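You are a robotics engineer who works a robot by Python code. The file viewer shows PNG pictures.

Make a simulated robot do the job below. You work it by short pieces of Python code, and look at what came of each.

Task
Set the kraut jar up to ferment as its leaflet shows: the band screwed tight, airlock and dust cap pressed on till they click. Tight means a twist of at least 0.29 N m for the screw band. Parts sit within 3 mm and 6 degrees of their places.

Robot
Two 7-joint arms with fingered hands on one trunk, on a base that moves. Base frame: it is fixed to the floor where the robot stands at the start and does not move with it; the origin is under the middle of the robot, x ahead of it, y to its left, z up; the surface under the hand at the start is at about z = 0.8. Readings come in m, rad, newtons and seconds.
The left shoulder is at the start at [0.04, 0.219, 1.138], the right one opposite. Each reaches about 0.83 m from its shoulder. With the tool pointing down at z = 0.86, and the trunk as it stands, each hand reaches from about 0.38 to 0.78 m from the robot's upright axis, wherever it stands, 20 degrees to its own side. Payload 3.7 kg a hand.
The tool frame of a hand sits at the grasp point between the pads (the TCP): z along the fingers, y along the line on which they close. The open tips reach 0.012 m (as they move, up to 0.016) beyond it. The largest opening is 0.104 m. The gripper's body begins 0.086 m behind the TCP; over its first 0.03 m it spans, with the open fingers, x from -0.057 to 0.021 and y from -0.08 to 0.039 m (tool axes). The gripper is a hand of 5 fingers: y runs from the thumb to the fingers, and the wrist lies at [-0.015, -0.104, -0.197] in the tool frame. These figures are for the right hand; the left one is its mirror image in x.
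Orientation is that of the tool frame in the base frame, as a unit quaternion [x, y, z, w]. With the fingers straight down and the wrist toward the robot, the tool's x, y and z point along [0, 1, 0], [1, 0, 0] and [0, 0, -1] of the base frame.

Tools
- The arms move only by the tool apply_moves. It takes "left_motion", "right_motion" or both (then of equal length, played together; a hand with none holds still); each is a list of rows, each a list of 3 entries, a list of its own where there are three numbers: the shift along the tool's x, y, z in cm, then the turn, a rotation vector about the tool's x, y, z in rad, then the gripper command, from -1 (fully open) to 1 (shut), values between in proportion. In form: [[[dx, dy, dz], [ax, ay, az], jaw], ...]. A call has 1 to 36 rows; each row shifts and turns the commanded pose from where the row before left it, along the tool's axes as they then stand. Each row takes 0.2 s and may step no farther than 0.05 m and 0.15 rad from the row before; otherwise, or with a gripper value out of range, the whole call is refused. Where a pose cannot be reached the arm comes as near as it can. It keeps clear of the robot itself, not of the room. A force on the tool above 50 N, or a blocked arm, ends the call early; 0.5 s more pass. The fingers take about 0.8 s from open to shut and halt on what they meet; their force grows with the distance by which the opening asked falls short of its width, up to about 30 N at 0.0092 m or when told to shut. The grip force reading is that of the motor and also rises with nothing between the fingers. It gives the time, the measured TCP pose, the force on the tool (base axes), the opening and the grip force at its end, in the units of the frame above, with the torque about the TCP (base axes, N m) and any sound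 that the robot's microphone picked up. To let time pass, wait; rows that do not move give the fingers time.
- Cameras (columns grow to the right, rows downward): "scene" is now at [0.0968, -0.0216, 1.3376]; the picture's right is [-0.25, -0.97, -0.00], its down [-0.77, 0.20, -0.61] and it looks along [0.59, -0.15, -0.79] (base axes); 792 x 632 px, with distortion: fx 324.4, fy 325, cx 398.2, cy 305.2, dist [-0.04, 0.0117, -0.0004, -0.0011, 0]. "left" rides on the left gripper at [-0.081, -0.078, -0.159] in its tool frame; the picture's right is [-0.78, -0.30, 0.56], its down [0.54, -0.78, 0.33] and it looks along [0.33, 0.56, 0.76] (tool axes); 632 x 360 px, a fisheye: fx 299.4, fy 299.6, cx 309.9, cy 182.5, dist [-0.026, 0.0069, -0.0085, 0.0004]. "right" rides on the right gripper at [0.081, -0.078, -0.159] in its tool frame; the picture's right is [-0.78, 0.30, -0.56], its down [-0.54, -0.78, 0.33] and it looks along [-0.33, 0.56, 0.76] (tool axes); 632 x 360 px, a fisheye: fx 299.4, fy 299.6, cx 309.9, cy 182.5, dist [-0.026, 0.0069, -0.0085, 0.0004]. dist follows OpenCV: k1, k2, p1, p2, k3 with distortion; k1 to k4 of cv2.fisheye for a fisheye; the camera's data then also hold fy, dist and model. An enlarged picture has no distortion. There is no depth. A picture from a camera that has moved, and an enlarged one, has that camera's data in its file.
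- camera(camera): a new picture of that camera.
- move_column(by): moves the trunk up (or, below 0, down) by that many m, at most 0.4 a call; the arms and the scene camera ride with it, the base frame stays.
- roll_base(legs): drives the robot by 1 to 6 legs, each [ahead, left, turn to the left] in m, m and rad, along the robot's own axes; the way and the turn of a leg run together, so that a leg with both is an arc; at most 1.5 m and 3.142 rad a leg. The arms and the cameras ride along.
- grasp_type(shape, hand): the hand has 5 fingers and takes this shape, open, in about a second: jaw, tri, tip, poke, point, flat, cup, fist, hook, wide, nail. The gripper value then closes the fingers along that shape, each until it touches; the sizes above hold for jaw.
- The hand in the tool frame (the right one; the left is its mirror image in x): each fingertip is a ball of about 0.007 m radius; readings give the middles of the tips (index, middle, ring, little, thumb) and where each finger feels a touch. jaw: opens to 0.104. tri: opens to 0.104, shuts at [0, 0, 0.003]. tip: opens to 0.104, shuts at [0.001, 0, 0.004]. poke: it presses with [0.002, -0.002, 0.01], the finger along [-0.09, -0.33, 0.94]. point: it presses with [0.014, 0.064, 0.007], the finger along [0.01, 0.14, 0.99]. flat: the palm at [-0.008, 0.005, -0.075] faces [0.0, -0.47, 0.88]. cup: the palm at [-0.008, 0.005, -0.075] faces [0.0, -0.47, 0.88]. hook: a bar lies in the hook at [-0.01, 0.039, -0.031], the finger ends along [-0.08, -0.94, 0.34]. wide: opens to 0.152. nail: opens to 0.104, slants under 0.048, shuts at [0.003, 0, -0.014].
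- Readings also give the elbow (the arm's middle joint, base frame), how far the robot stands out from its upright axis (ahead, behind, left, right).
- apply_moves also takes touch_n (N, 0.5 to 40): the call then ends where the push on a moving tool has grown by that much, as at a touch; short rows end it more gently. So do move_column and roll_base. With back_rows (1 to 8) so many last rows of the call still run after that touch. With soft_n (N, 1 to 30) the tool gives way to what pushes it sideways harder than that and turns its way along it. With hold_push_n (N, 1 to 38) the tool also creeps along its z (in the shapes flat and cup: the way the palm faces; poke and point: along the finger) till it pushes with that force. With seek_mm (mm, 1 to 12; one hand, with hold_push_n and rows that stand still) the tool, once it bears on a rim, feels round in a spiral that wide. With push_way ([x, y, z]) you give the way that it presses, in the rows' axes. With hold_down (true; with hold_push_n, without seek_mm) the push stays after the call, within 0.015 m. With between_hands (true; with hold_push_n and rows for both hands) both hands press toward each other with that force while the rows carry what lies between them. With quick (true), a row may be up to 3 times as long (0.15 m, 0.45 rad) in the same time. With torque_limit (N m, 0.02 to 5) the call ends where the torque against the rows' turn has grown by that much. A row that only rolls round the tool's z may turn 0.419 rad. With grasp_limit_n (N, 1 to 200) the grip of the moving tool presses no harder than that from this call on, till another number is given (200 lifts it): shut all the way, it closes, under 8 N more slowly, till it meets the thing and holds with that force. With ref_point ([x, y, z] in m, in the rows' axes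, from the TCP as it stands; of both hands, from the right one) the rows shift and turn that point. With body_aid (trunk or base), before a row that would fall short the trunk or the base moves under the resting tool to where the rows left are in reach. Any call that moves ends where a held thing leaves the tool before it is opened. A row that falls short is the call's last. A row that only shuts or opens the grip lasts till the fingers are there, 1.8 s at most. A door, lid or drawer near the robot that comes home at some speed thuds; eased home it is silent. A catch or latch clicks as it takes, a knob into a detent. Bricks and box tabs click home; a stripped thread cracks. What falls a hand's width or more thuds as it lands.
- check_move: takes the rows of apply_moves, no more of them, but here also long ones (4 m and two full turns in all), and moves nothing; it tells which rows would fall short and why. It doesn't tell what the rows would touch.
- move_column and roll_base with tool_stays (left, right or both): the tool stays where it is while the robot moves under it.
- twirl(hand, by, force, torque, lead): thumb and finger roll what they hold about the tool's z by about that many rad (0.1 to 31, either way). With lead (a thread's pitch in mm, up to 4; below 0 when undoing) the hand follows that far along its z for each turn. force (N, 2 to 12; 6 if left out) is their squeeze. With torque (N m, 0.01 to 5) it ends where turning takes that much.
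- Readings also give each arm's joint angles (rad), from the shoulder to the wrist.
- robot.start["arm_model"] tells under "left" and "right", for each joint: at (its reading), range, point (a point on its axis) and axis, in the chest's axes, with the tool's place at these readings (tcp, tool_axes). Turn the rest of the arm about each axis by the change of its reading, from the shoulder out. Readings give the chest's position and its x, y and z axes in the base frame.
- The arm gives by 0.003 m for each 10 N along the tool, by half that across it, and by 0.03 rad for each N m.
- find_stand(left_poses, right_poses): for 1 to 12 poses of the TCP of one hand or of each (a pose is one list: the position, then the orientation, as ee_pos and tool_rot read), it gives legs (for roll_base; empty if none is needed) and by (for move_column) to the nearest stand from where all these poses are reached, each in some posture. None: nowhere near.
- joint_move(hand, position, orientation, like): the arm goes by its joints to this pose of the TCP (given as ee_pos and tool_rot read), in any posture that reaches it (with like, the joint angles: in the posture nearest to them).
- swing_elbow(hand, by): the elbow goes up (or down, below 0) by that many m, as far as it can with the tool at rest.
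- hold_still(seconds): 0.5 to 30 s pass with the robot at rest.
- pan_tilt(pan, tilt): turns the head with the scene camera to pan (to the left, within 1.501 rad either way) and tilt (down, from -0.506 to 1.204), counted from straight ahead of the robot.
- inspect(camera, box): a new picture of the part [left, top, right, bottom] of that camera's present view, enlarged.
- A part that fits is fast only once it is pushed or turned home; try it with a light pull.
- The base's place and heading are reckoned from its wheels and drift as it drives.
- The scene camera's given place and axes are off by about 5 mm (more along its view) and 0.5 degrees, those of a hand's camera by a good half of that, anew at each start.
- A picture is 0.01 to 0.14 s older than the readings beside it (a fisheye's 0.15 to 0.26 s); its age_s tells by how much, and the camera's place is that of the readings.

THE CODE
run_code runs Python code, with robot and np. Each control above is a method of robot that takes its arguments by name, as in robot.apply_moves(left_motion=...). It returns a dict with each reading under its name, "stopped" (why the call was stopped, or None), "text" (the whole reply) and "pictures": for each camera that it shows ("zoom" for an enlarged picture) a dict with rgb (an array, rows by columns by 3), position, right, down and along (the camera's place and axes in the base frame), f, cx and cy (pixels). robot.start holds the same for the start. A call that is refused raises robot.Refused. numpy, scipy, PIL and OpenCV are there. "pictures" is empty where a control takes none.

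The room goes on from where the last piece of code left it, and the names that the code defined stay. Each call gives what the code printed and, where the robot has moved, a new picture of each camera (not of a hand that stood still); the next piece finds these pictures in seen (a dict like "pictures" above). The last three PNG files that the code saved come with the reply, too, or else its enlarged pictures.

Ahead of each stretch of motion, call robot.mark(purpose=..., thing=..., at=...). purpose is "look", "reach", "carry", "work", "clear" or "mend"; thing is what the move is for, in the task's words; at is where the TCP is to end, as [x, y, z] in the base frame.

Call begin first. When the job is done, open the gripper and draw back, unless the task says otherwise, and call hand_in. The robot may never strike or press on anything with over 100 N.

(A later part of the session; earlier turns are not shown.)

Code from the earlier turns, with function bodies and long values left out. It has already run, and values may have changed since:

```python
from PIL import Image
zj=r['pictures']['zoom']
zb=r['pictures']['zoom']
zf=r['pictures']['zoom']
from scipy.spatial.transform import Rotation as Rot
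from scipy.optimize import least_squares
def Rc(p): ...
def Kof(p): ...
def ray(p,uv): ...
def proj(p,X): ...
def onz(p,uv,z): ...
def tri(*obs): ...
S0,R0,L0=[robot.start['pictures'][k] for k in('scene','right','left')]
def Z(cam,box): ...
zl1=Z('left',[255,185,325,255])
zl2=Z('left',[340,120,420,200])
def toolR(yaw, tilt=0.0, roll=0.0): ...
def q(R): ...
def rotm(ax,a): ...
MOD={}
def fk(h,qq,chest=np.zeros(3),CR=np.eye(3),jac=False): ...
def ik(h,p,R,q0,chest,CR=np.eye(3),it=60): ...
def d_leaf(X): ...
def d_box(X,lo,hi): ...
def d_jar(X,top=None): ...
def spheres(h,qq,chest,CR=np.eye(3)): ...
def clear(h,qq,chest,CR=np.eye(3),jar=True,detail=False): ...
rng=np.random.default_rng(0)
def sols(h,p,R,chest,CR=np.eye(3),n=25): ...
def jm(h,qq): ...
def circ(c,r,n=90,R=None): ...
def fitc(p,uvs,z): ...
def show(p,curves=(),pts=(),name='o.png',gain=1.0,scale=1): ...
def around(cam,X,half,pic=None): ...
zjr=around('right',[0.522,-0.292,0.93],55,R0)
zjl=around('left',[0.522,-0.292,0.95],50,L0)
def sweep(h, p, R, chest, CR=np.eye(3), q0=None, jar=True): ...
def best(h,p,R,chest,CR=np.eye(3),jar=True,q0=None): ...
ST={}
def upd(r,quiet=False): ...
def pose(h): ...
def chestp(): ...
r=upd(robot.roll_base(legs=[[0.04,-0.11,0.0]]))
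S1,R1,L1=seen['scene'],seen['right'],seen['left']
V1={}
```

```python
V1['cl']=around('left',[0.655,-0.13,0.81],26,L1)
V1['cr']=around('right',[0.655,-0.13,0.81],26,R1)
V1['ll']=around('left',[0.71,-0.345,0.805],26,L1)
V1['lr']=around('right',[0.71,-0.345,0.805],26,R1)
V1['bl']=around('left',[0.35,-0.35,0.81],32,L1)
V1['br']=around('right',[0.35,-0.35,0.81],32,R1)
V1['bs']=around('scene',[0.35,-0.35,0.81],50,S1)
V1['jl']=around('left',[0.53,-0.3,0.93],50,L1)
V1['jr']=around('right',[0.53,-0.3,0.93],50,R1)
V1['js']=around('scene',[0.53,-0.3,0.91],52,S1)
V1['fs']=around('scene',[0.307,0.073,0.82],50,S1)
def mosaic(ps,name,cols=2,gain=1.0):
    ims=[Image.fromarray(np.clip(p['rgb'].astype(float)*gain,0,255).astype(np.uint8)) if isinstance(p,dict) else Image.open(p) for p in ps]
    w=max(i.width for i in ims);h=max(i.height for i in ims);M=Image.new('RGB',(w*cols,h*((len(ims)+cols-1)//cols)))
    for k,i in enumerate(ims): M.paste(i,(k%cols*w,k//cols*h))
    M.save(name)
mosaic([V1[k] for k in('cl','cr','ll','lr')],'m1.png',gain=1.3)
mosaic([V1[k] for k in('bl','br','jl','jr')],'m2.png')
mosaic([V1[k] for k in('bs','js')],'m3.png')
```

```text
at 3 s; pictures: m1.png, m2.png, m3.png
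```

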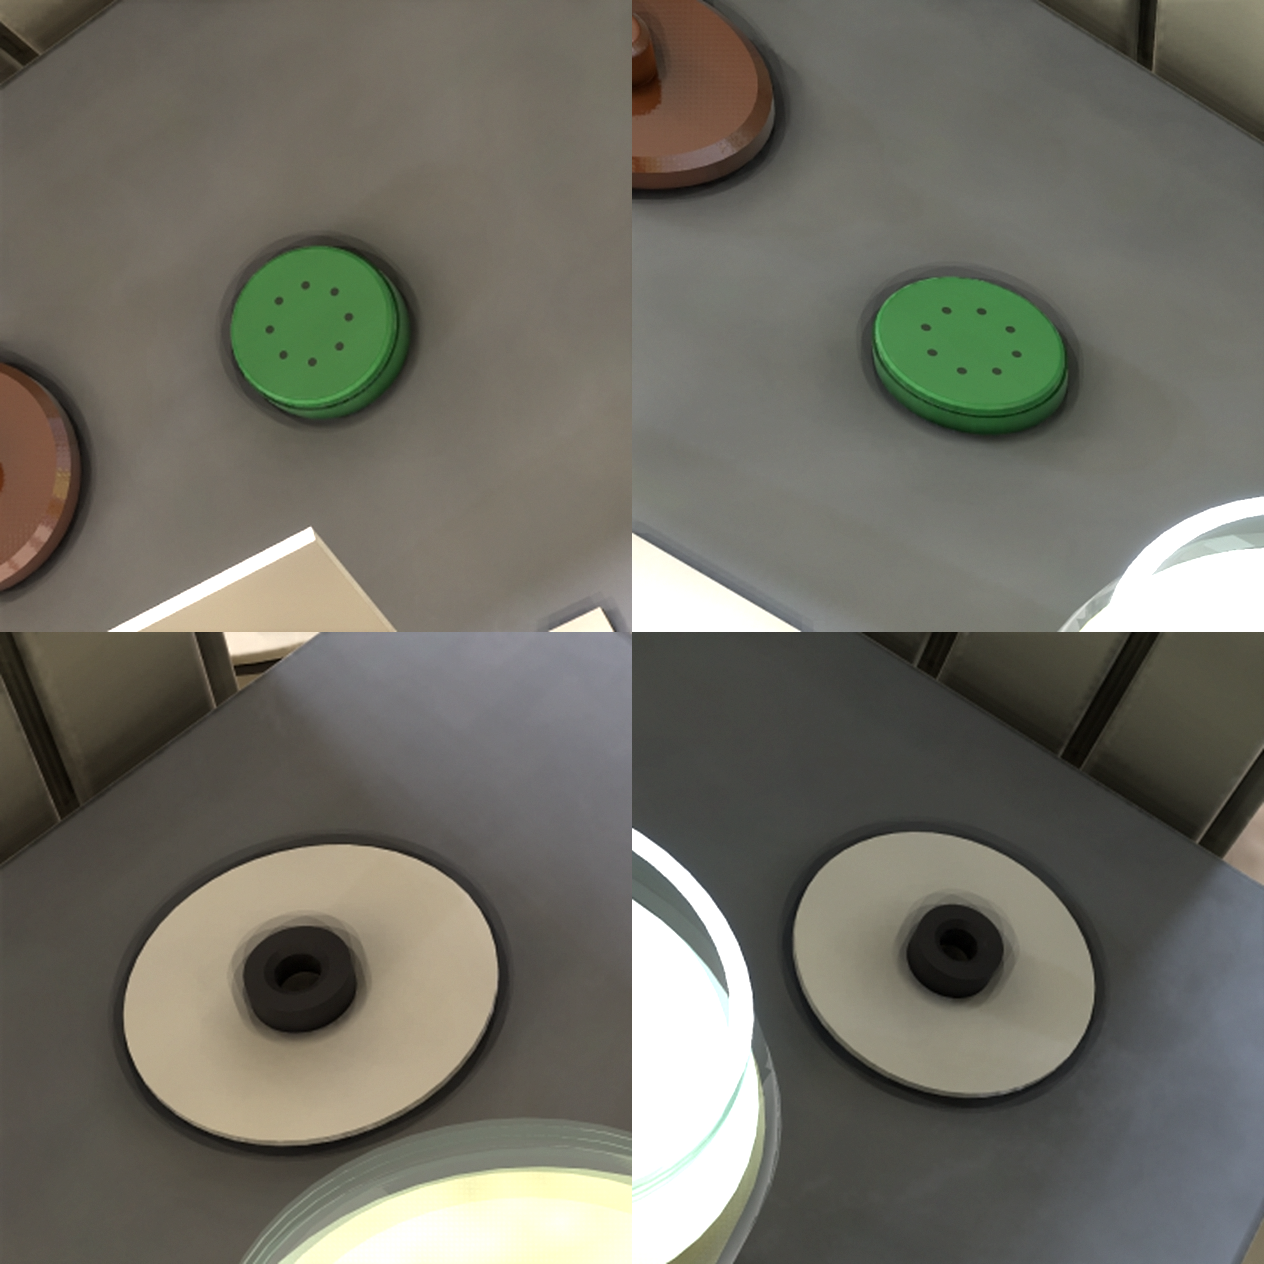

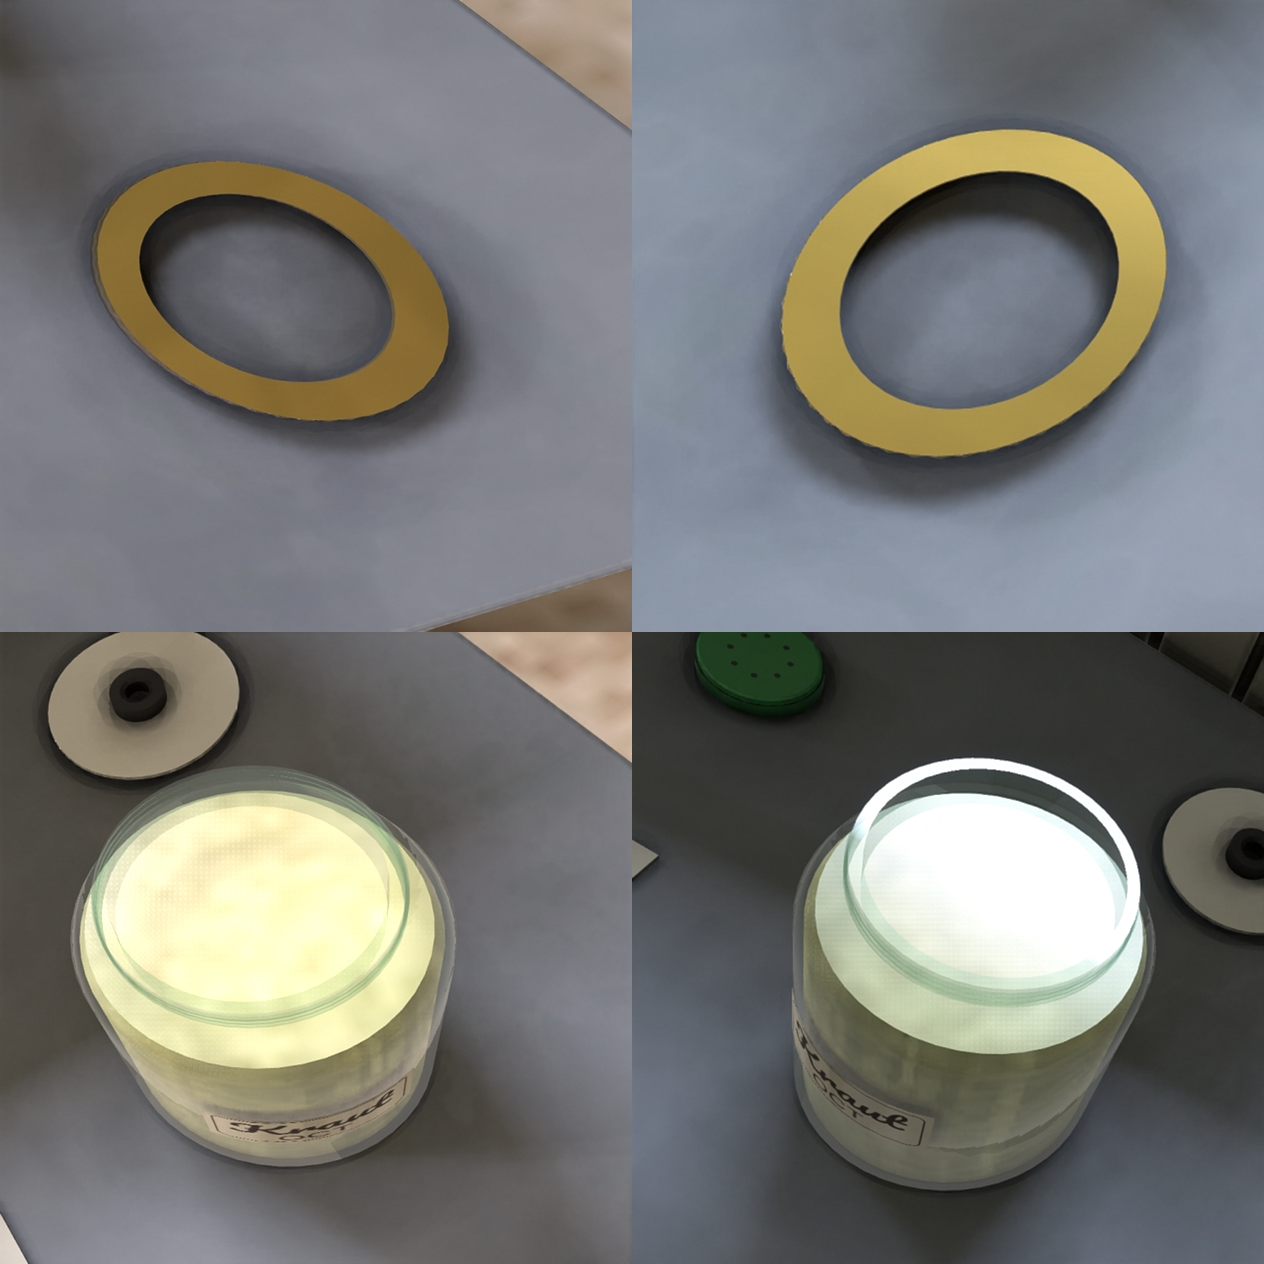

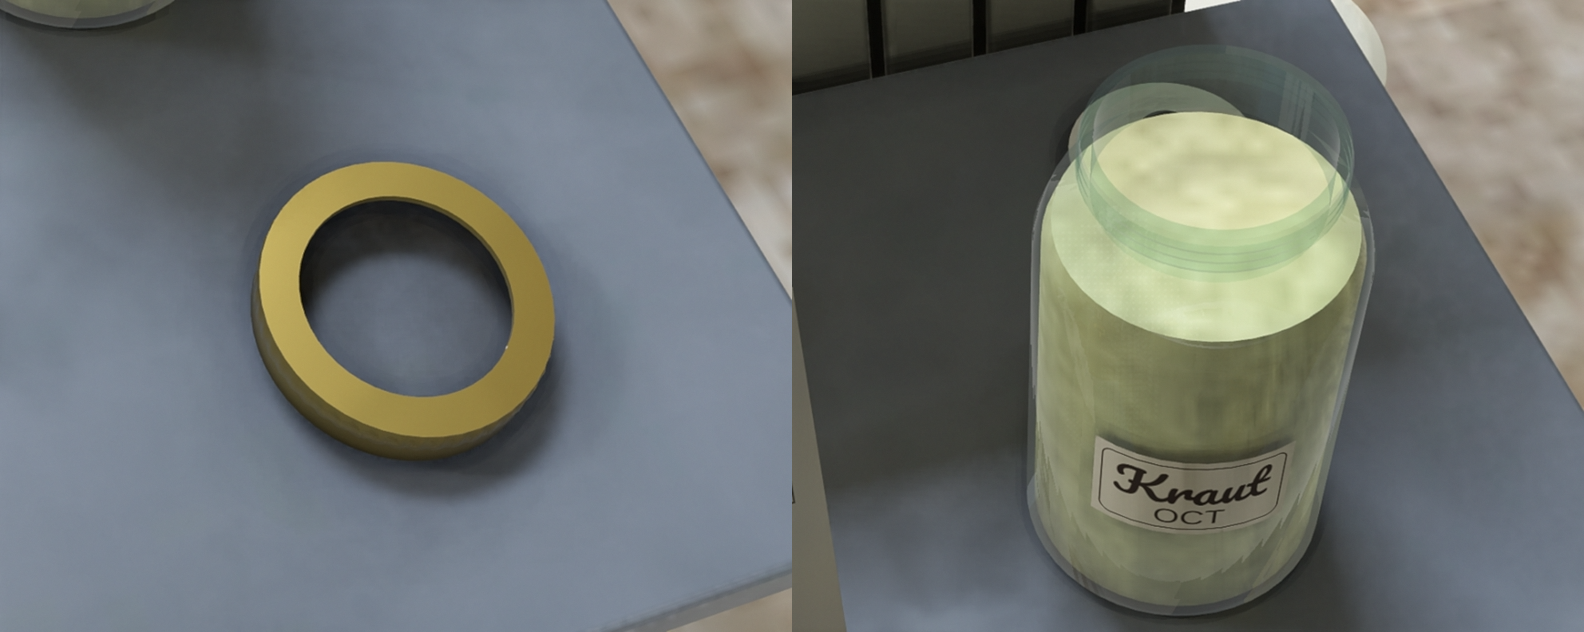

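```python
from scipy.ndimage import map_coordinates,gaussian_filter
def edges(p,c,r,w=6,arc=(0,360),n=72,R=None,sig=1.0):
    im=np.stack([gaussian_filter(p['rgb'][...,k].astype(float),sig) for k in range(3)],-1)
    a=np.radians(np.linspace(arc[0],arc[1],n,endpoint=False));R=np.eye(3) if R is None else R
    u=np.c_[np.cos(a),np.sin(a),0*a]@R.T;t=np.c_[-np.sin(a),np.cos(a),0*a]@R.T
    P=proj(p,c+r*u);T=proj(p,c+r*u+1e-4*t)-P;N=np.c_[T[:,1],-T[:,0]];N/=np.linalg.norm(N,axis=1)[:,None]
    s=np.arange(-w,w+.01,0.25);out=[]
    for i in range(n):
        L=P[i]+s[:,None]*N[i]
        if L.min()<1 or L[:,0].max()>im.shape[1]-2 or L[:,1].max()>im.shape[0]-2: continue
        v=np.stack([map_coordinates(im[...,k],[L[:,1],L[:,0]],order=1) for k in range(3)],-1)
        g=np.linalg.norm(v[4:]-v[:-4],axis=1);k=g.argmax()
        if 0<k<len(g)-1 and g[k]>3: out.append(L[k+2])
    return np.array(out)
def rfit(p,E,z,c0,r0,fixr=False):
    P=np.array([onz(p,uv,z)[:2] for uv in E])
    f=lambda x:np.linalg.norm(P-x[:2],axis=1)-(r0 if fixr else x[2])
    s=least_squares(f,[c0[0],c0[1],r0],loss='cauchy',f_scale=0.0002);res=np.abs(f(s.x))
    return np.array([s.x[0],s.x[1],z]),(r0 if fixr else s.x[2]),float((res<0.0004).mean())
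def findc(p,uvs,z,w=5,arc=(0,360)):
    c,r,_=fitc(p,uvs,z)
    for ww in (w,3): c,r,fr=rfit(p,edges(p,c,r,ww,arc),z,c,r)
    return c,r,fr
OBS=[]  # (feature, cam, view id, stand, picture, uv, sigma px)
def ob(name,cam,vid,stand,p,uv,sig=None):
    OBS[:]=[o for o in OBS if not(o[0]==name and o[1]==cam and o[2]==vid)]
    OBS.append((name,cam,vid,stand,p,np.array(uv,float),sig or (1.0 if 'model' in p else 1.5)))
def obc(name,cam,vid,stand,p,uvs,z,w=5,arc=(0,360)):
    c,r,fr=findc(p,uvs,z,w,arc);ob(name,cam,vid,stand,p,proj(p,c)[0]);print(name,cam,vid,c,round(r,4),round(fr,2));return c,r
obc('band','scene',0,0,zb,[(280,280),(350,218),(450,250),(497,330),(415,395),(320,355)],0.82)
obc('band','scene',1,1,V1['bs'],[(299,280),(385,197),(470,225),(514,315),(425,396),(330,355)],0.82)
obc('band','left',1,1,V1['bl'],[(140,255),(230,194),(330,220),(396,310),(305,382),(200,345)],0.82)
obc('band','right',1,1,V1['br'],[(208,305),(270,205),(375,171),(487,262),(430,365),(312,409)],0.82)
obc('kraut','scene',0,0,zj,[(218,205),(245,161),(320,140),(477,235),(440,287),(365,302),(270,275)],0.952)
obc('kraut','scene',1,1,V1['js'],[(259,218),(410,112),(569,230),(520,315),(420,341),(310,305)],0.952)
obc('kraut','left',1,1,V1['jl'],[(84,310),(250,159),(435,295),(380,395),(255,436),(130,395)],0.952)
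obc('kraut','right',1,1,V1['jr'],[(183,275),(335,161),(511,310),(470,390),(360,422),(230,370)],0.952)
obc('kraut','right',0,0,zjr,[(230,235),(270,146),(355,121),(546,280),(420,418),(290,360)],0.952)
obc('kraut','left',0,0,zjl,[(80,360),(285,231),(406,315),(350,400),(215,444),(120,422)],0.952)
obc('lid','left',1,1,V1['ll'],[(124,385),(200,258),(345,212),(498,335),(430,455),(280,509)],0.803)
obc('lid','right',1,1,V1['lr'],[(162,305),(200,228),(290,199),(463,350),(420,437),(335,461)],0.803)
ob('cap','left',1,1,V1['cl'],np.mean([(305.5,285),(334.5,291.5),(348.5,317),(339.5,346),(312,362),(283.5,355),(269.5,329),(278.5,300.5)],0))
ob('cap','right',1,1,V1['cr'],np.mean([(946.5,310),(981.5,311),(1010,329),(1017,354),(997,371),(962,371),(932,352),(926,327)],0)-[632,0])
ob('cap','left',1,1,V1['cl'],np.mean([(305.5,285),(334.5,291.5),(348.5,317),(339.5,346),(312,362),(283.5,355),(269.5,329),(278.5,300.5)],0))
ob('knob','left',1,1,V1['wl'],(272.5,301));ob('knob','right',1,1,V1['wr'],(357,312.5));ob('knob','left',0,0,zl2,(200,399))
ob('grom','left',1,1,V1['ll'],(298,337));ob('grom','right',1,1,V1['lr'],(324,308));ob('grom','left',0,0,zjl,(73,254))
ob('air','left',0,0,zl1,(208,293));ob('air','right',1,1,V1['ar'],(256,506),1)
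ob('leafTR','left',1,1,V1['cl'],(311,527));ob('leafTR','right',1,1,V1['wr'],(285,347));ob('leafTR','scene',0,0,zj,(42,52))
ob('tabFR','scene',0,0,zj,(353,114));ob('tabFR','left',0,0,zjl,(139,92));ob('tabFR','scene',1,1,S1,(452,238));ob('tabFR','right',1,1,R1,(253,133))
ob('tabNR','scene',0,0,S0,(619,371));ob('tabNR','scene',1,1,S1,(561,422));ob('tabNR','left',1,1,L1,(612,273));ob('tabNR','right',1,1,R1,(168,340));ob('tabNR','right',0,0,R0,(235,349))
ob('float','scene',0,0,zf,(495,429))
Image.fromarray(V1['fs']['rgb']).save('a.png')
```

```text
band scene 0 [ 0.35   -0.3507  0.82  ] 0.0332 0.99
band scene 1 [ 0.3514 -0.3539  0.82  ] 0.0333 1.0
band left 1 [ 0.3472 -0.3479  0.82  ] 0.0339 0.99
band right 1 [ 0.349  -0.3488  0.82  ] 0.034 1.0
kraut scene 0 [ 0.5314 -0.3003  0.952 ] 0.0493 0.97
kraut scene 1 [ 0.5332 -0.303   0.952 ] 0.0495 0.99
kraut left 1 [ 0.5321 -0.2946  0.952 ] 0.0505 0.96
kraut right 1 [ 0.5342 -0.2927  0.952 ] 0.0508 0.97
kraut right 0 [ 0.5378 -0.2949  0.952 ] 0.0508 1.0
kraut left 0 [ 0.5344 -0.2971  0.952 ] 0.0503 0.97
lid left 1 [ 0.7032 -0.3432  0.803 ] 0.0422 0.95
lid right 1 [ 0.7072 -0.3423  0.803 ] 0.0425 0.94
at 3 s; pictures: a.png
```

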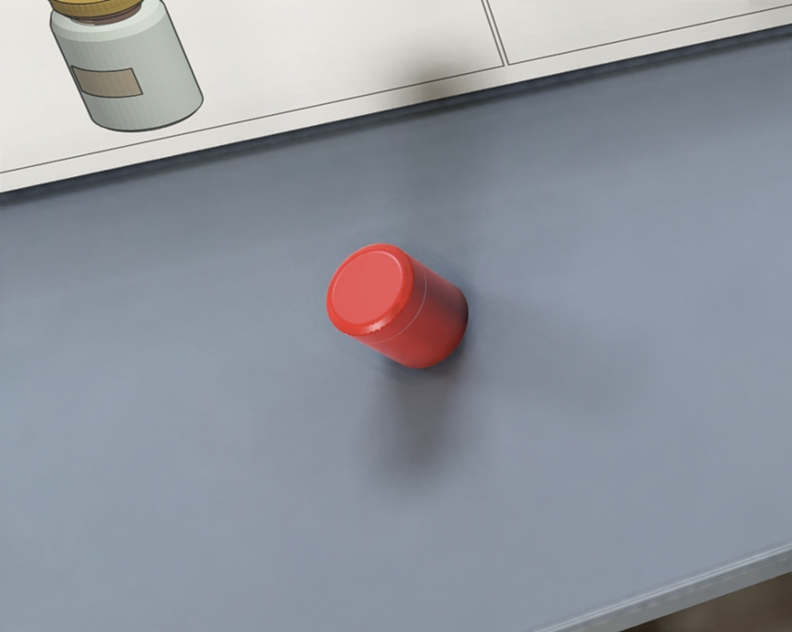

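```python
CIR={}
def obc(name,cam,vid,stand,p,uvs,z,w=5,arc=(0,360),c0=None,r0=None):
    if uvs is None:
        c,r=np.array([c0[0],c0[1],z]),r0
        for ww in (w,max(3,w/2),3): c,r,fr=rfit(p,edges(p,c,r,ww,arc),z,c,r)
    else: c,r,fr=findc(p,uvs,z,w,arc)
    OBS[:]=[o for o in OBS if not(o[0]==name and o[1]==cam and o[2]==vid)]
    a=np.radians(np.linspace(arc[0],arc[1],8,endpoint=False)+(arc[1]-arc[0])/16)
    CIR[(name,cam,vid)]=(stand,p,proj(p,c+r*np.c_[np.cos(a),np.sin(a),0*a]),c,r)
    print(name,cam,vid,c,round(r,4),round(fr,2));return c,r
obc('band','scene',0,0,zb,[(280,280),(350,218),(450,250),(497,330),(415,395),(320,355)],0.82)
obc('band','scene',1,1,V1['bs'],[(299,280),(385,197),(470,225),(514,315),(425,396),(330,355)],0.82)
obc('band','left',1,1,V1['bl'],[(140,255),(230,194),(330,220),(396,310),(305,382),(200,345)],0.82)
obc('band','right',1,1,V1['br'],[(208,305),(270,205),(375,171),(487,262),(430,365),(312,409)],0.82)
obc('kraut','scene',0,0,zj,[(218,205),(245,161),(320,140),(477,235),(440,287),(365,302),(270,275)],0.952)
obc('kraut','scene',1,1,V1['js'],[(259,218),(410,112),(569,230),(520,315),(420,341),(310,305)],0.952)
obc('kraut','left',1,1,V1['jl'],[(84,310),(250,159),(435,295),(380,395),(255,436),(130,395)],0.952)
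obc('kraut','right',1,1,V1['jr'],[(183,275),(335,161),(511,310),(470,390),(360,422),(230,370)],0.952)
obc('kraut','right',0,0,zjr,[(230,235),(270,146),(355,121),(546,280),(420,418),(290,360)],0.952)
obc('kraut','left',0,0,zjl,[(80,360),(285,231),(406,315),(350,400),(215,444),(120,422)],0.952)
obc('lid','left',1,1,V1['ll'],[(124,385),(200,258),(345,212),(498,335),(430,455),(280,509)],0.803)
obc('lid','right',1,1,V1['lr'],[(162,305),(200,228),(290,199),(463,350),(420,437),(335,461)],0.803)
ob('float','scene',1,1,V1['fs'],(367,287))
ZP={}  # known heights
FEAT={};RAD={};CAL={};VIEW={};STD={}
def BA(ref,verbose=True):
    items=[(o[0],o[1],o[2],o[3],o[4],o[5][None],o[6],False) for o in OBS]+[(k[0],k[1],k[2],v[0],v[1],v[2],1.5,True) for k,v in CIR.items()]
    names=sorted({i[0] for i in items});cn=sorted({k[0] for k in CIR});views=sorted({(i[1],i[2]) for i in items});stands=sorted({i[3] for i in items}-{ref});cams=['scene','left','right']
    D=[]
    for nm,cam,vid,sd,p,uv,sig,isc in items:
        R=Rc(p);d=np.array([ray(p,x)[1] for x in uv])@R
        f=p['f']/(1 if p.get('model')=='fisheye' else d[:,2].mean()**1.5)
        D.append((names.index(nm),cams.index(cam),views.index((cam,vid)),stands.index(sd) if sd!=ref else -1,np.array(p['position'],float),R,d,sig/f,cn.index(nm) if isc else -1))
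    X0=[]
    for nm in names:
        if nm in FEAT: X0.append(FEAT[nm]);continue
        cs=[v[3] for k,v in CIR.items() if k[0]==nm]
        X0.append(np.mean(cs,0) if cs else tri(*[(o[4],o[5]) for o in OBS if o[0]==nm])[0])
    r0=[np.mean([v[4] for k,v in CIR.items() if k[0]==nm]) for nm in cn]
    nX,nr,nv,ns=len(names)*3,len(cn),len(views)*6,len(stands)*3
    x0=np.r_[np.ravel(X0),r0,np.zeros(18+nv+ns)]
    sc=np.array([[.004,.004,.009,.007,.007,.007],[.002,.002,.004,.004,.004,.004],[.002,.002,.004,.004,.004,.004]])
    def un(x): return x[:nX].reshape(-1,3),x[nX:nX+nr],x[nX+nr:nX+nr+18].reshape(3,6),x[nX+nr+18:nX+nr+18+nv].reshape(-1,6),x[nX+nr+18+nv:].reshape(-1,3)
    def f(x,split=False):
        X,rr,C,V,S=un(x);out=[]
        RC=Rot.from_rotvec(C[:,3:]).as_matrix();RV=Rot.from_rotvec(V[:,3:]).as_matrix()
        for i,c,v,s,o,R,d,sg,k in D:
            o2=o+R@C[c,:3]+V[v,:3];R2=RV[v]@R@RC[c]
            if s>=0:
                Rz=rotm([0,0,1],S[s,2]);o2=Rz@(o2-[0.1,-0.1,0])+[0.1+S[s,0],-0.1+S[s,1],0];R2=Rz@R2
            if k<0:
                e=(X[i]-o2)@R2;e=e/np.linalg.norm(e);out.append((e-d[0])/sg)
            else:
                dw=d@R2.T;t=(X[i,2]-o2[2])/dw[:,2];P=o2+dw*t[:,None]
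                out.append((np.linalg.norm(P[:,:2]-X[i,:2],axis=1)-rr[k])/t/sg)
        if split: return out
        out+=[(C/sc).ravel(),(V/[.0008,.0008,.0008,.002,.002,.002]).ravel(),(S/[.004,.004,.008]).ravel()]
        out+=[[(X[names.index(n),2]-z)/s_] for n,(z,s_) in ZP.items() if n in names]
        return np.concatenate(out)
    s=least_squares(f,x0,x_scale=0.002,loss='soft_l1',f_scale=2.0)
    X,rr,C,V,S=un(s.x);cov=np.linalg.pinv(s.jac.T@s.jac);sd=np.sqrt(np.diag(cov))[:nX].reshape(-1,3)
    for i,n in enumerate(names):
        FEAT[n]=X[i].copy()
        if n in cn: RAD[n]=rr[cn.index(n)]
        if verbose==True or (verbose and n in verbose): print(n,X[i],'+-',sd[i],round(RAD.get(n,0),4))
    for i,c in enumerate(cams): CAL[c]=C[i].copy()
    for i,v in enumerate(views): VIEW[v]=V[i].copy()
    STD.clear();STD.update({k:S[i].copy() for i,k in enumerate(stands)})
    if verbose:
        print('cal',CAL,'stands',STD,'cost',round(s.cost,1))
        print('bad',[(it[:3],round(float(np.abs(e).max()),1)) for it,e in zip(items,f(s.x,True)) if np.abs(e).max()>2.5])
def cor(p,cam,vid=None):
    p2=dict(p);R=Rc(p);C=CAL[cam];V=VIEW.get((cam,vid),np.zeros(6))
    p2['position']=np.array(p['position'])+R@C[:3]+V[:3];R2=Rot.from_rotvec(V[3:]).as_matrix()@R@Rot.from_rotvec(C[3:]).as_matrix()
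    p2['right'],p2['down'],p2['along']=R2.T;return p2
BA(1)
```

```text
band scene 0 [ 0.35   -0.3507  0.82  ] 0.0332 0.99
band scene 1 [ 0.3514 -0.3539  0.82  ] 0.0333 1.0
band left 1 [ 0.3472 -0.3479  0.82  ] 0.0339 0.99
band right 1 [ 0.349  -0.3488  0.82  ] 0.034 1.0
kraut scene 0 [ 0.5314 -0.3003  0.952 ] 0.0493 0.97
kraut scene 1 [ 0.5332 -0.303   0.952 ] 0.0495 0.99
kraut left 1 [ 0.5321 -0.2946  0.952 ] 0.0505 0.96
kraut right 1 [ 0.5342 -0.2927  0.952 ] 0.0508 0.97
kraut right 0 [ 0.5378 -0.2949  0.952 ] 0.0508 1.0
kraut left 0 [ 0.5344 -0.2971  0.952 ] 0.0503 0.97
lid left 1 [ 0.7032 -0.3432  0.803 ] 0.0422 0.95
lid right 1 [ 0.7072 -0.3423  0.803 ] 0.0425 0.94
air [0.6557 0.1854 0.882 ] +- [0.0069 0.0091 0.0105] 0
band [ 0.3493 -0.3501  0.8175] +- [0.0025 0.0022 0.0067] 0.0341
cap [ 0.6535 -0.1303  0.8072] +- [0.0049 0.0032 0.0083] 0
float [0.3019 0.0844 0.8463] +- [0.0031 0.0049 0.008 ] 0
grom [ 0.703  -0.344   0.8192] +- [0.0051 0.0025 0.0075] 0
knob [ 0.6678 -0.0201  0.824 ] +- [0.0054 0.0043 0.0086] 0
kraut [ 0.5326 -0.2955  0.955 ] +- [0.0032 0.002  0.0052] 0.0502
leafTR [ 0.513  -0.1568  1.0617] +- [0.0029 0.0023 0.0042] 0
lid [ 0.7055 -0.3448  0.8034] +- [0.0052 0.0025 0.0077] 0.0423
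tabFR [ 0.797  -0.45    0.7987] +- [0.0073 0.0039 0.0084] 0
tabNR [ 0.2516 -0.4884  0.7871] +- [0.0029 0.0036 0.0081] 0
cal {'scene': array([-0.0052, -0.0003, -0.0138, -0.0017, -0.0031, -0.0063]), 'left': array([ 0.0008,  0.0005, -0.0002,  0.0031, -0.0017, -0.0031]), 'right': array([ 0.0008, -0.0001,  0.0022, -0.0035, -0.0006,  0.0017])} stands {0: array([-0.002 ,  0.0021, -0.0021])} cost 14.2
bad []
at 3 s; pictures: none, as the robot has not moved
```

```python
from scipy.interpolate import CubicSpline,PchipInterpolator
from scipy.spatial.transform import Slerp
def path(p0,R0,wps,step=0.035,rstep=0.13,n=None,ease=True):
    P=np.array([p0]+[np.array(w[0],float) for w in wps]);Rs=Rot.from_matrix([R0]+[w[1] for w in wps])
    seg=[max(np.linalg.norm(P[i+1]-P[i])/step,(Rs[i].inv()*Rs[i+1]).magnitude()/rstep,1e-3) for i in range(len(P)-1)]
    T=np.r_[0,np.cumsum(seg)];fp=PchipInterpolator(T,P) if len(P)>2 else (lambda t:P[0]+np.outer(t/T[-1],P[1]-P[0]));fr=Slerp(T,Rs)
    N=n or max(1,int(np.ceil(T[-1]))+(2 if ease and T[-1]>2 else 0))
    while True:
        w=np.ones(N)
        if ease and N>=4: w[0]=w[-1]=0.35;w[1]=w[-2]=0.75
        t=np.minimum(np.cumsum(w)/w.sum()*T[-1],T[-1]);pp=np.vstack([p0,fp(t)]);rr=Rot.concatenate([Rs[0],fr(t)])
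        if n or (np.linalg.norm(np.diff(pp,axis=0),axis=1).max()<0.048 and (rr[:-1].inv()*rr[1:]).magnitude().max()<0.147): break
        N+=1
    return [(pp[i],rr[i].as_matrix()) for i in range(1,N+1)]
def torows(p0,R0,poses,g):
    g=np.broadcast_to(g,(len(poses),)) if np.ndim(g)==0 else g;rows=[];p,R=p0,R0
    for (p1,R1),gi in zip(poses,g):
        rows.append([(100*R.T@(p1-p)).round(4).tolist(),Rot.from_matrix(R.T@R1).as_rotvec().round(5).tolist(),float(gi)]);p,R=p1,R1
    return rows
def sim(h,poses,q0=None,ch=None,jar=True,every=2,pr=True):
    c,CR=ch or chestp();qq=np.array(ST[h+'_joint angles'] if q0 is None else q0);out=[]
    for i,(p,R) in enumerate(poses):
        qq,ok=ik(h,p,R,qq,c,CR);d=clear(h,qq,c,CR,jar,True);out.append(qq)
        if pr and (i%every==0 or i==len(poses)-1 or not ok): print(i,ok,p.round(3),qq.round(2),'elb',fk(h,qq,c,CR)[2][3].round(2),{a:b for a,b in d.items() if b<0.04})
    return out
def brief(r,hs=('left','right')):
    print('stopped:',r['stopped'],'t',r['time'])
    for h in hs:
        p,R=pose(h);print(h,'p',p,'yaw',round(np.arctan2(R[1,1],R[0,1]),3),'z',R[:,2].round(3),'F',r[h+'_force'],'M',r[h+'_moment'],'w',r[h+'_gripper_width'],'g',r[h+'_grip_force'],'q',r[h+'_joint angles'],'elb',r[h+'_elbow'])
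    known=('stopped','text','time','pictures','trunk travel left (down, up)','robot x, y, heading','stands out','chest position','chest axes','head pan, tilt')
    for k,v in r.items():
        if k not in known and not any(k==h+'_'+s for h in('left','right') for s in('ee_pos','tool_rot','force','moment','gripper_width','grip_force','shape','fingertips','joint angles','elbow')): print('  ',k,':',v)
def move(h,poses,g,**kw):
    p,R=pose(h);r=upd(robot.apply_moves(**{h+'_motion':torows(p,R,poses,g)},**kw),True);brief(r,(h,));return r
JAR=np.array([0.5326,-0.2955]);JTOP=0.992
p,R=pose('left')
Rb=toolR(-1.15)
tgt=np.array([0.3493,-0.3501,0.89])-Rb[:,0]*0.005
P1=path(p,R,[([0.385,-0.30,1.04],toolR(-0.8)),(tgt,Rb)])
sim('left',P1+path(tgt,Rb,[(tgt-[0,0,0.075],Rb)]))
print(robot.check_move(left_motion=torows(p,R,P1+path(tgt,Rb,[(tgt-[0,0,0.075],Rb)]),-1))['text'])
```

```text
0 True [ 0.461 -0.156  1.251] [ 1.96  0.16 -1.23  1.69  1.35 -1.88  1.43] elb [0.37 0.14 1.35] {}
2 True [ 0.443 -0.194  1.208] [ 1.89  0.11 -1.26  1.77  1.3  -1.77  1.4 ] elb [0.38 0.12 1.32] {}
4 True [ 0.424 -0.233  1.156] [ 1.79  0.05 -1.32  1.83  1.22 -1.64  1.35] elb [0.39 0.1  1.29] {}
6 True [ 0.405 -0.268  1.102] [ 1.69 -0.   -1.41  1.85  1.12 -1.5   1.27] elb [0.39 0.09 1.26] {}
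8 True [ 0.387 -0.297  1.046] [ 1.59 -0.05 -1.51  1.84  1.02 -1.34  1.16] elb [0.4  0.07 1.23] {}
10 True [ 0.37  -0.322  0.987] [ 1.49 -0.1  -1.62  1.79  0.92 -1.2   1.07] elb [0.39 0.05 1.19] {}
12 True [ 0.353 -0.343  0.925] [ 1.38 -0.15 -1.73  1.7   0.84 -1.05  0.97] elb [0.38 0.04 1.16] {}
14 True [ 0.345 -0.352  0.89 ] [ 1.32 -0.18 -1.79  1.63  0.81 -0.95  0.9 ] elb [0.38 0.03 1.14] {}
16 True [ 0.345 -0.352  0.864] [ 1.27 -0.18 -1.83  1.59  0.76 -0.91  0.91] elb [0.37 0.03 1.12] {}
18 True [ 0.345 -0.352  0.823] [ 1.19 -0.19 -1.89  1.51  0.69 -0.85  0.91] elb [0.36 0.03 1.1 ] {}
19 True [ 0.345 -0.352  0.815] [ 1.18 -0.19 -1.9   1.49  0.68 -0.84  0.91] elb [0.36 0.03 1.1 ] {}
every row is in reach
left fingertips at the last pose, as now bent (base frame): [[0.364, -0.407, 0.815], [0.379, -0.401, 0.814], [0.395, -0.395, 0.818], [0.408, -0.386, 0.837], [0.321, -0.298, 0.815]]
at 3 s; pictures: scene
```

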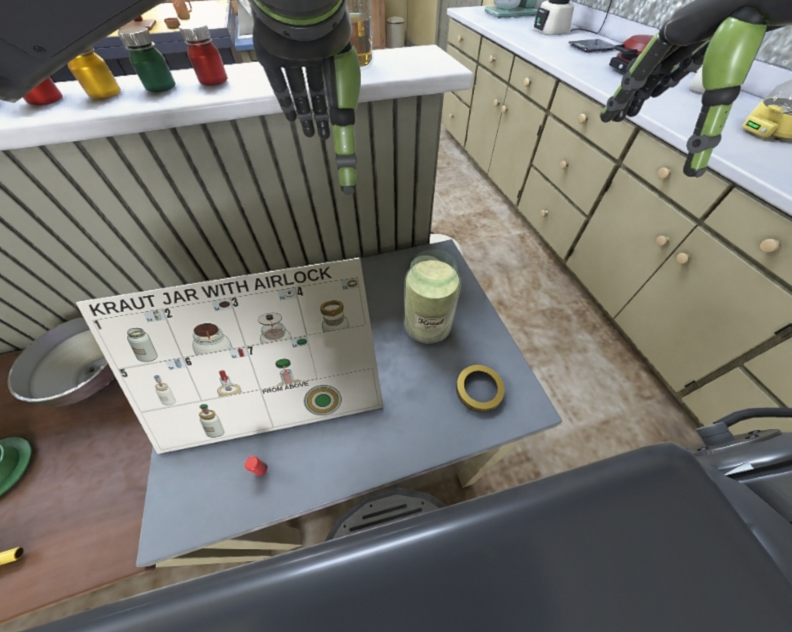

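```python
robot.mark(purpose='reach',thing='screw band',at=[0.345,-0.352,0.815])
r=move('left',P1,-1)
print(r['chest position'],r['chest axes'])
```

```text
stopped: None t 7.6
left p [ 0.3454 -0.3516  0.892 ] yaw -1.145 z [ 0.007 -0.003 -1.   ] F [0.9, -0.7, 0.4] M [0.0, 0.01, -0.01] w 0.1036 g 0.1 q [1.133, -0.147, -1.623, 1.648, 0.714, -1.114, 0.74] elb [0.3599, 0.0433, 1.0844]
   left joints allow a turn about the tool's z of : [1.396, -0.698]
[0.0413, -0.1149, 1.2182] [[1.0, 0.001, -0.0013], [-0.001, 1.0, 0.0025], [0.0013, -0.0025, 1.0]]
at 8 s; pictures: scene, left
```

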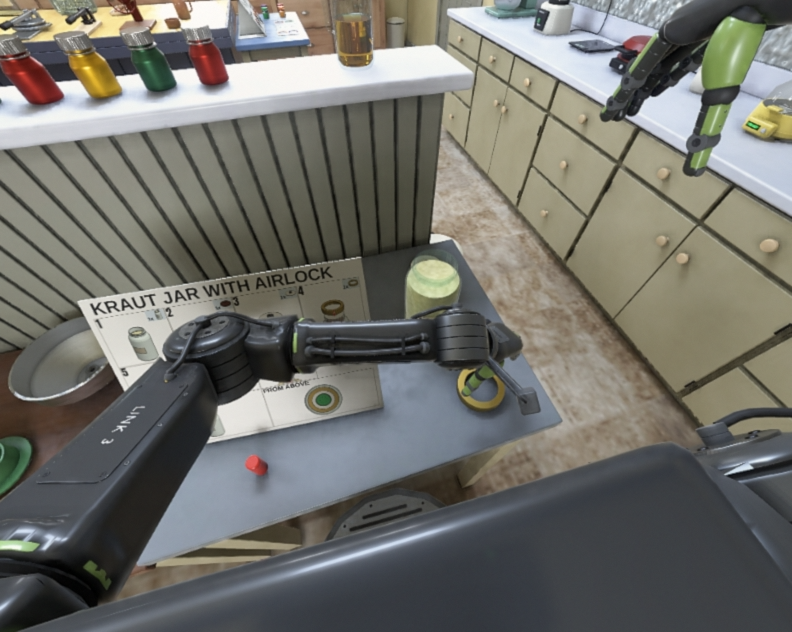

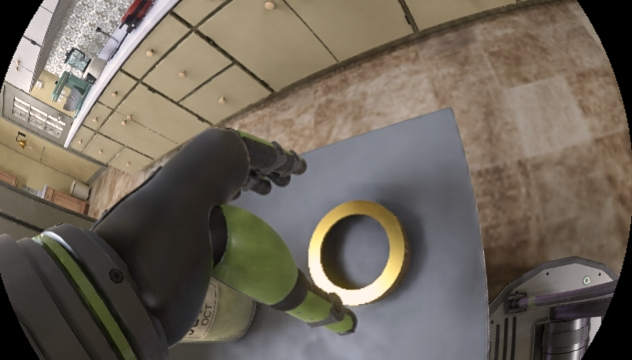

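```python
S2,L2=seen['scene'],seen['left']
z=around('left',FEAT['band'],62,L2);V2={'bl':z}
c0=onz(z,proj(cor(z,'left'),FEAT['band'])[0],0.818)
c,r_=obc('band','left',2,1,z,None,0.818,w=14,c0=c0,r0=0.0341)
ob('tabNR','left',2,1,L2,(452,107))
BA(1)
c2,r2,fr=rfit(cor(z,'left',2),edges(cor(z,'left',2),FEAT['band'],0.0465,8),FEAT['band'][2],FEAT['band'],0.0465);print(c2,r2,fr)
show(z,[circ(c,r_)],name='a.png')
zs=Z('scene',[380,280,560,424]);p,R=pose('left')
S=spheres('left',ST['left_joint angles'],*chestp())
zc=cor(zs,'scene');show(zc,[circ(s[:3],s[3],R=Rc(zc)) for s in S[9:]],name='b.png')
```

```text
band left 2 [ 0.3528 -0.3533  0.818 ] 0.034 0.88
air [0.6559 0.1842 0.8802] +- [0.0045 0.0053 0.0072] 0
band [ 0.3489 -0.3527  0.8195] +- [0.0015 0.0016 0.0033] 0.0339
cap [ 0.6529 -0.1329  0.8077] +- [0.0028 0.002  0.005 ] 0
float [0.3012 0.0805 0.8478] +- [0.0023 0.0019 0.0056] 0
grom [ 0.7023 -0.3465  0.8205] +- [0.0028 0.0021 0.0042] 0
knob [ 0.6673 -0.0227  0.824 ] +- [0.0029 0.0023 0.005 ] 0
kraut [ 0.5317 -0.298   0.9565] +- [0.0018 0.0015 0.003 ] 0.0501
leafTR [ 0.5119 -0.1594  1.0628] +- [0.0017 0.0014 0.0029] 0
lid [ 0.7049 -0.3474  0.8046] +- [0.0027 0.0021 0.0042] 0.0422
tabFR [ 0.7965 -0.4525  0.8   ] +- [0.0049 0.0034 0.0053] 0
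tabNR [ 0.2507 -0.4907  0.7917] +- [0.0018 0.0028 0.0047] 0
cal {'scene': array([-0.0029, -0.0009, -0.0135, -0.0016, -0.0025, -0.0078]), 'left': array([ 0.0025,  0.0001, -0.0021,  0.0028, -0.0018, -0.0044]), 'right': array([ 0.0018,  0.0007,  0.0019, -0.0037,  0.001 ,  0.0005])} stands {0: array([-0.0018,  0.0013, -0.0018])} cost 18.8
bad []
[ 0.3505 -0.3534  0.8195] 0.04682790842189751 0.8867924528301887
at 8 s; pictures: a.png, b.png
```

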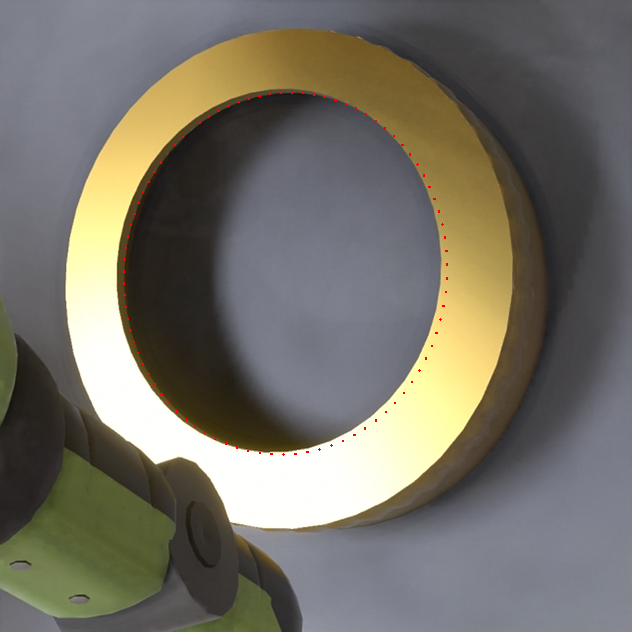

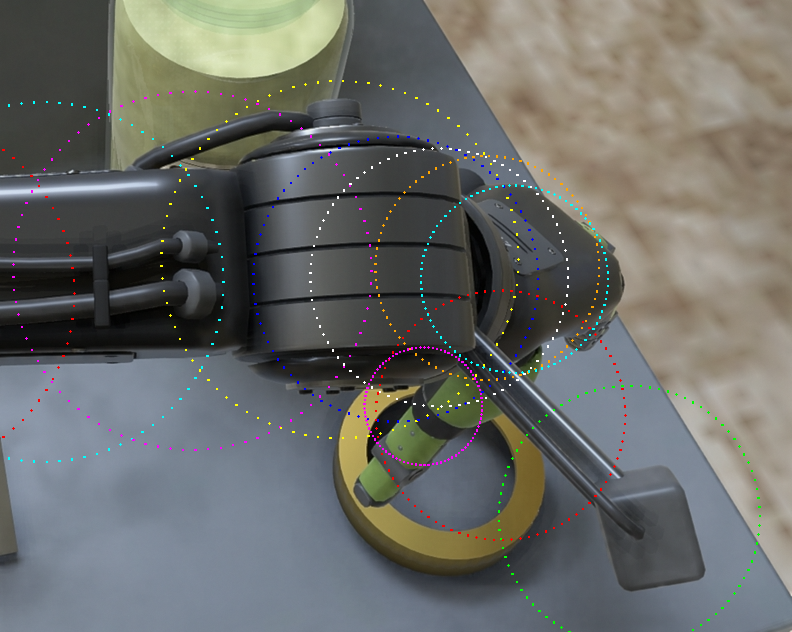

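```python
obc('band','left',2,1,z,[(117,280),(150,160),(287,88),(400,150),(441,265),(400,385),(280,452),(170,405)],0.819,w=3)
BA(1,['band'])
zc=cor(z,'left',2);print(fitc(zc,[(66,270),(130,100),(290,29),(450,100),(513,260),(470,425),(290,528)],FEAT['band'][2]))
def spheres(h,qq,chest,CR=np.eye(3)):
    p,R,P=fk(h,qq,chest,CR);sx=1 if h=='right' else -1
    S=[];T=lambda v:p+R@np.array([sx*v[0],v[1],v[2]])
    for s in np.linspace(0.3,1,6): S.append((*(P[1]+s*(P[3]-P[1])),0.055,0))
    for s,rr in zip(np.linspace(0.15,1,8),[.05,.045,.04,.037,.037,.037,.042,.046]): S.append((*(P[3]+s*(P[5]-P[3])),rr,1))
    S+= [(*T([-0.015,-0.07,-0.15]),0.04,2),(*T([-0.018,-0.035,-0.11]),0.042,2),(*T([-0.018,0.0,-0.08]),0.042,2),(*T([0.083,-0.082,-0.165]),0.024,2),(*T([0.04,-0.08,-0.165]),0.015,2)]
    S+= [(*T([-0.018,0.03,-0.04]),0.038,3),(*T([0,-0.045,-0.05]),0.022,3)]
    return np.array(S)
p,R=pose('left')
tgt=np.array([FEAT['band'][0],FEAT['band'][1],0.8155])-Rb[:,0]*0.005
P2=path(p,R,[(tgt+[0,0,0.03],Rb),(tgt,Rb)],step=0.02)
r=move('left',P2,-1,touch_n=4)
print(tgt,r['left_fingertips'])
```

```text
band left 2 [ 0.3538 -0.3539  0.819 ] 0.0342 1.0
band [ 0.3486 -0.3526  0.8224] +- [0.0015 0.0016 0.0033] 0.0338
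cal {'scene': array([-0.0025, -0.0016, -0.0132, -0.0014, -0.002 , -0.008 ]), 'left': array([ 0.0027,  0.0004, -0.0024,  0.0029, -0.0014, -0.0048]), 'right': array([ 0.0016,  0.0007,  0.0016, -0.0036,  0.001 ,  0.0005])} stands {0: array([-0.0015,  0.0009, -0.0023])} cost 18.3
bad []
(array([ 0.3488, -0.3526,  0.8224]), np.float64(0.0465), 0.0009)
stopped: stopped in row 6 (left hand): the force on the tool changed by as much as was asked; the commanded pose now lies on the row's line, as far along as the tool got t 11.1
left p [ 0.3432 -0.3526  0.8278] yaw -1.156 z [-0.008  0.007 -1.   ] F [0.0, -0.3, 3.3] M [0.12, 0.07, 0.0] w 0.1041 g 0.1 q [0.934, -0.145, -1.614, 1.52, 0.593, -1.044, 0.609] elb [0.3299, 0.0438, 1.0319]
   left_touch : [None, None, None, None, [-0.0005, -0.0593, 0.0082]]
   left joints allow a turn about the tool's z of : [1.222, -0.524]
   stopped in row 6 (left hand) : the force on the tool changed by as much as was asked; the commanded pose now lies on the row's line, as far along as the tool got
[ 0.344  -0.3546  0.8155] [[-0.0063, 0.058, 0.0028], [0.0106, 0.0586, 0.0043], [0.0274, 0.0599, 0.0004], [0.0427, 0.0568, -0.0197], [0.0001, -0.0597, 0.0013]]
at 11 s; pictures: scene, left
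```

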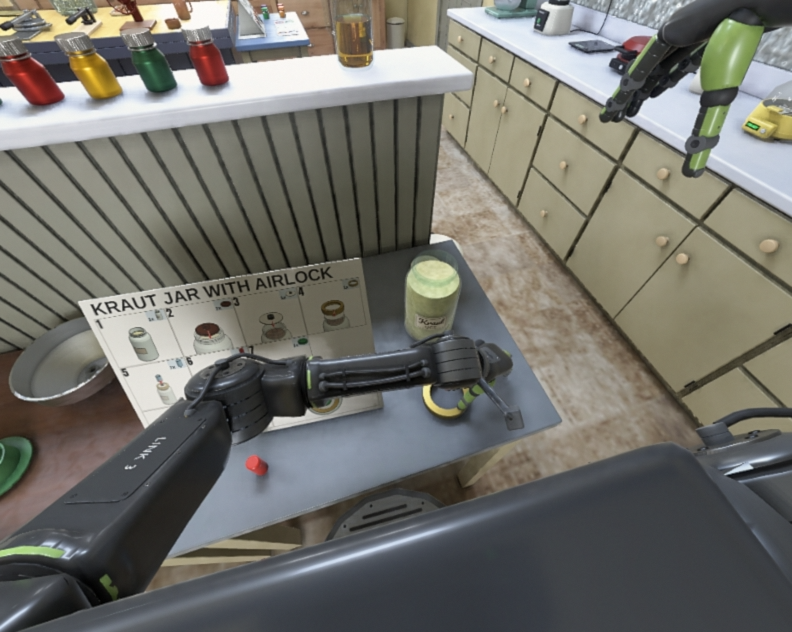

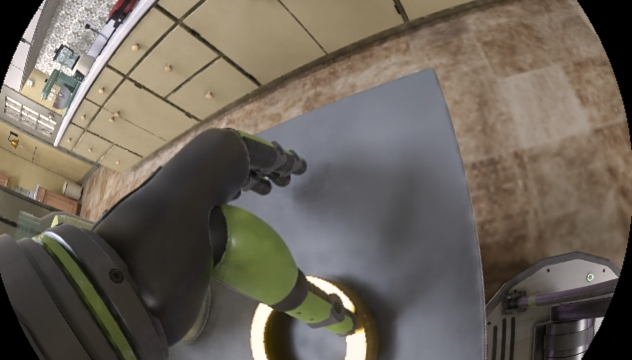

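```python
S3,L3=seen['scene'],seen['left']
zs=Z('scene',[400,335,530,439]);zl=Z('left',[240,230,380,360]);zr=around('right',[0.33,-0.31,0.81],50)
print(ST['last']['text'])
```

```text
time: 11.1
left_ee_pos: [0.3432, -0.3526, 0.8278]
left_tool_rot: [0.979, 0.206, -0.003, -0.004]
left_force: [0.0, -0.3, 3.3]
left_moment: [0.12, 0.07, 0.0]
left_gripper_width: 0.1041
left_grip_force: 0.1
left_shape: jaw
left_fingertips: [[-0.0063, 0.058, 0.0028], [0.0106, 0.0586, 0.0043], [0.0274, 0.0599, 0.0004], [0.0427, 0.0568, -0.0197], [0.0001, -0.0597, 0.0013]]
left_touch: [-, -, -, -, [-0.0005, -0.0593, 0.0082]]
left_joint angles: [0.934, -0.145, -1.614, 1.52, 0.593, -1.044, 0.609]
left_elbow: [0.3299, 0.0438, 1.0319]
right_ee_pos: [0.3917, -0.4548, 1.2788]
right_tool_rot: [0.708, 0.707, 0.0, -0.001]
right_force: [-0.2, 0.0, -0.1]
right_moment: [-0.01, 0.01, 0.01]
right_gripper_width: 0.1036
right_grip_force: 0.0
right_shape: jaw
right_fingertips: [[0.0059, 0.0573, 0.0028], [-0.0113, 0.059, 0.0036], [-0.0289, 0.0592, 0.0], [-0.0428, 0.0564, -0.0191], [0.0005, -0.0589, 0.0022]]
right_joint angles: [0.127, 1.918, 0.621, 2.021, -1.269, 1.51, -2.512]
right_elbow: [0.0812, -0.6226, 1.3386]
left joints allow a turn about the tool's z of: [1.222, -0.524]
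trunk travel left (down, up): [-0.456, 0.015]
robot x, y, heading: [0.0425, -0.1113, 0.005]
stands out: [0.428, 0.302, 0.277, 0.592]
chest position: [0.0413, -0.1144, 1.2185]
chest axes: [[1.0, 0.001, -0.0012], [-0.001, 1.0, 0.0025], [0.0012, -0.0025, 1.0]]
head pan, tilt: [-0.248, 0.913]
stopped in row 6 (left hand): the force on the tool changed by as much as was asked; the commanded pose now lies on the row's line, as far along as the tool got
at 11 s; pictures: 054_zoom.png, 055_zoom.png, 057_zoom.png
```

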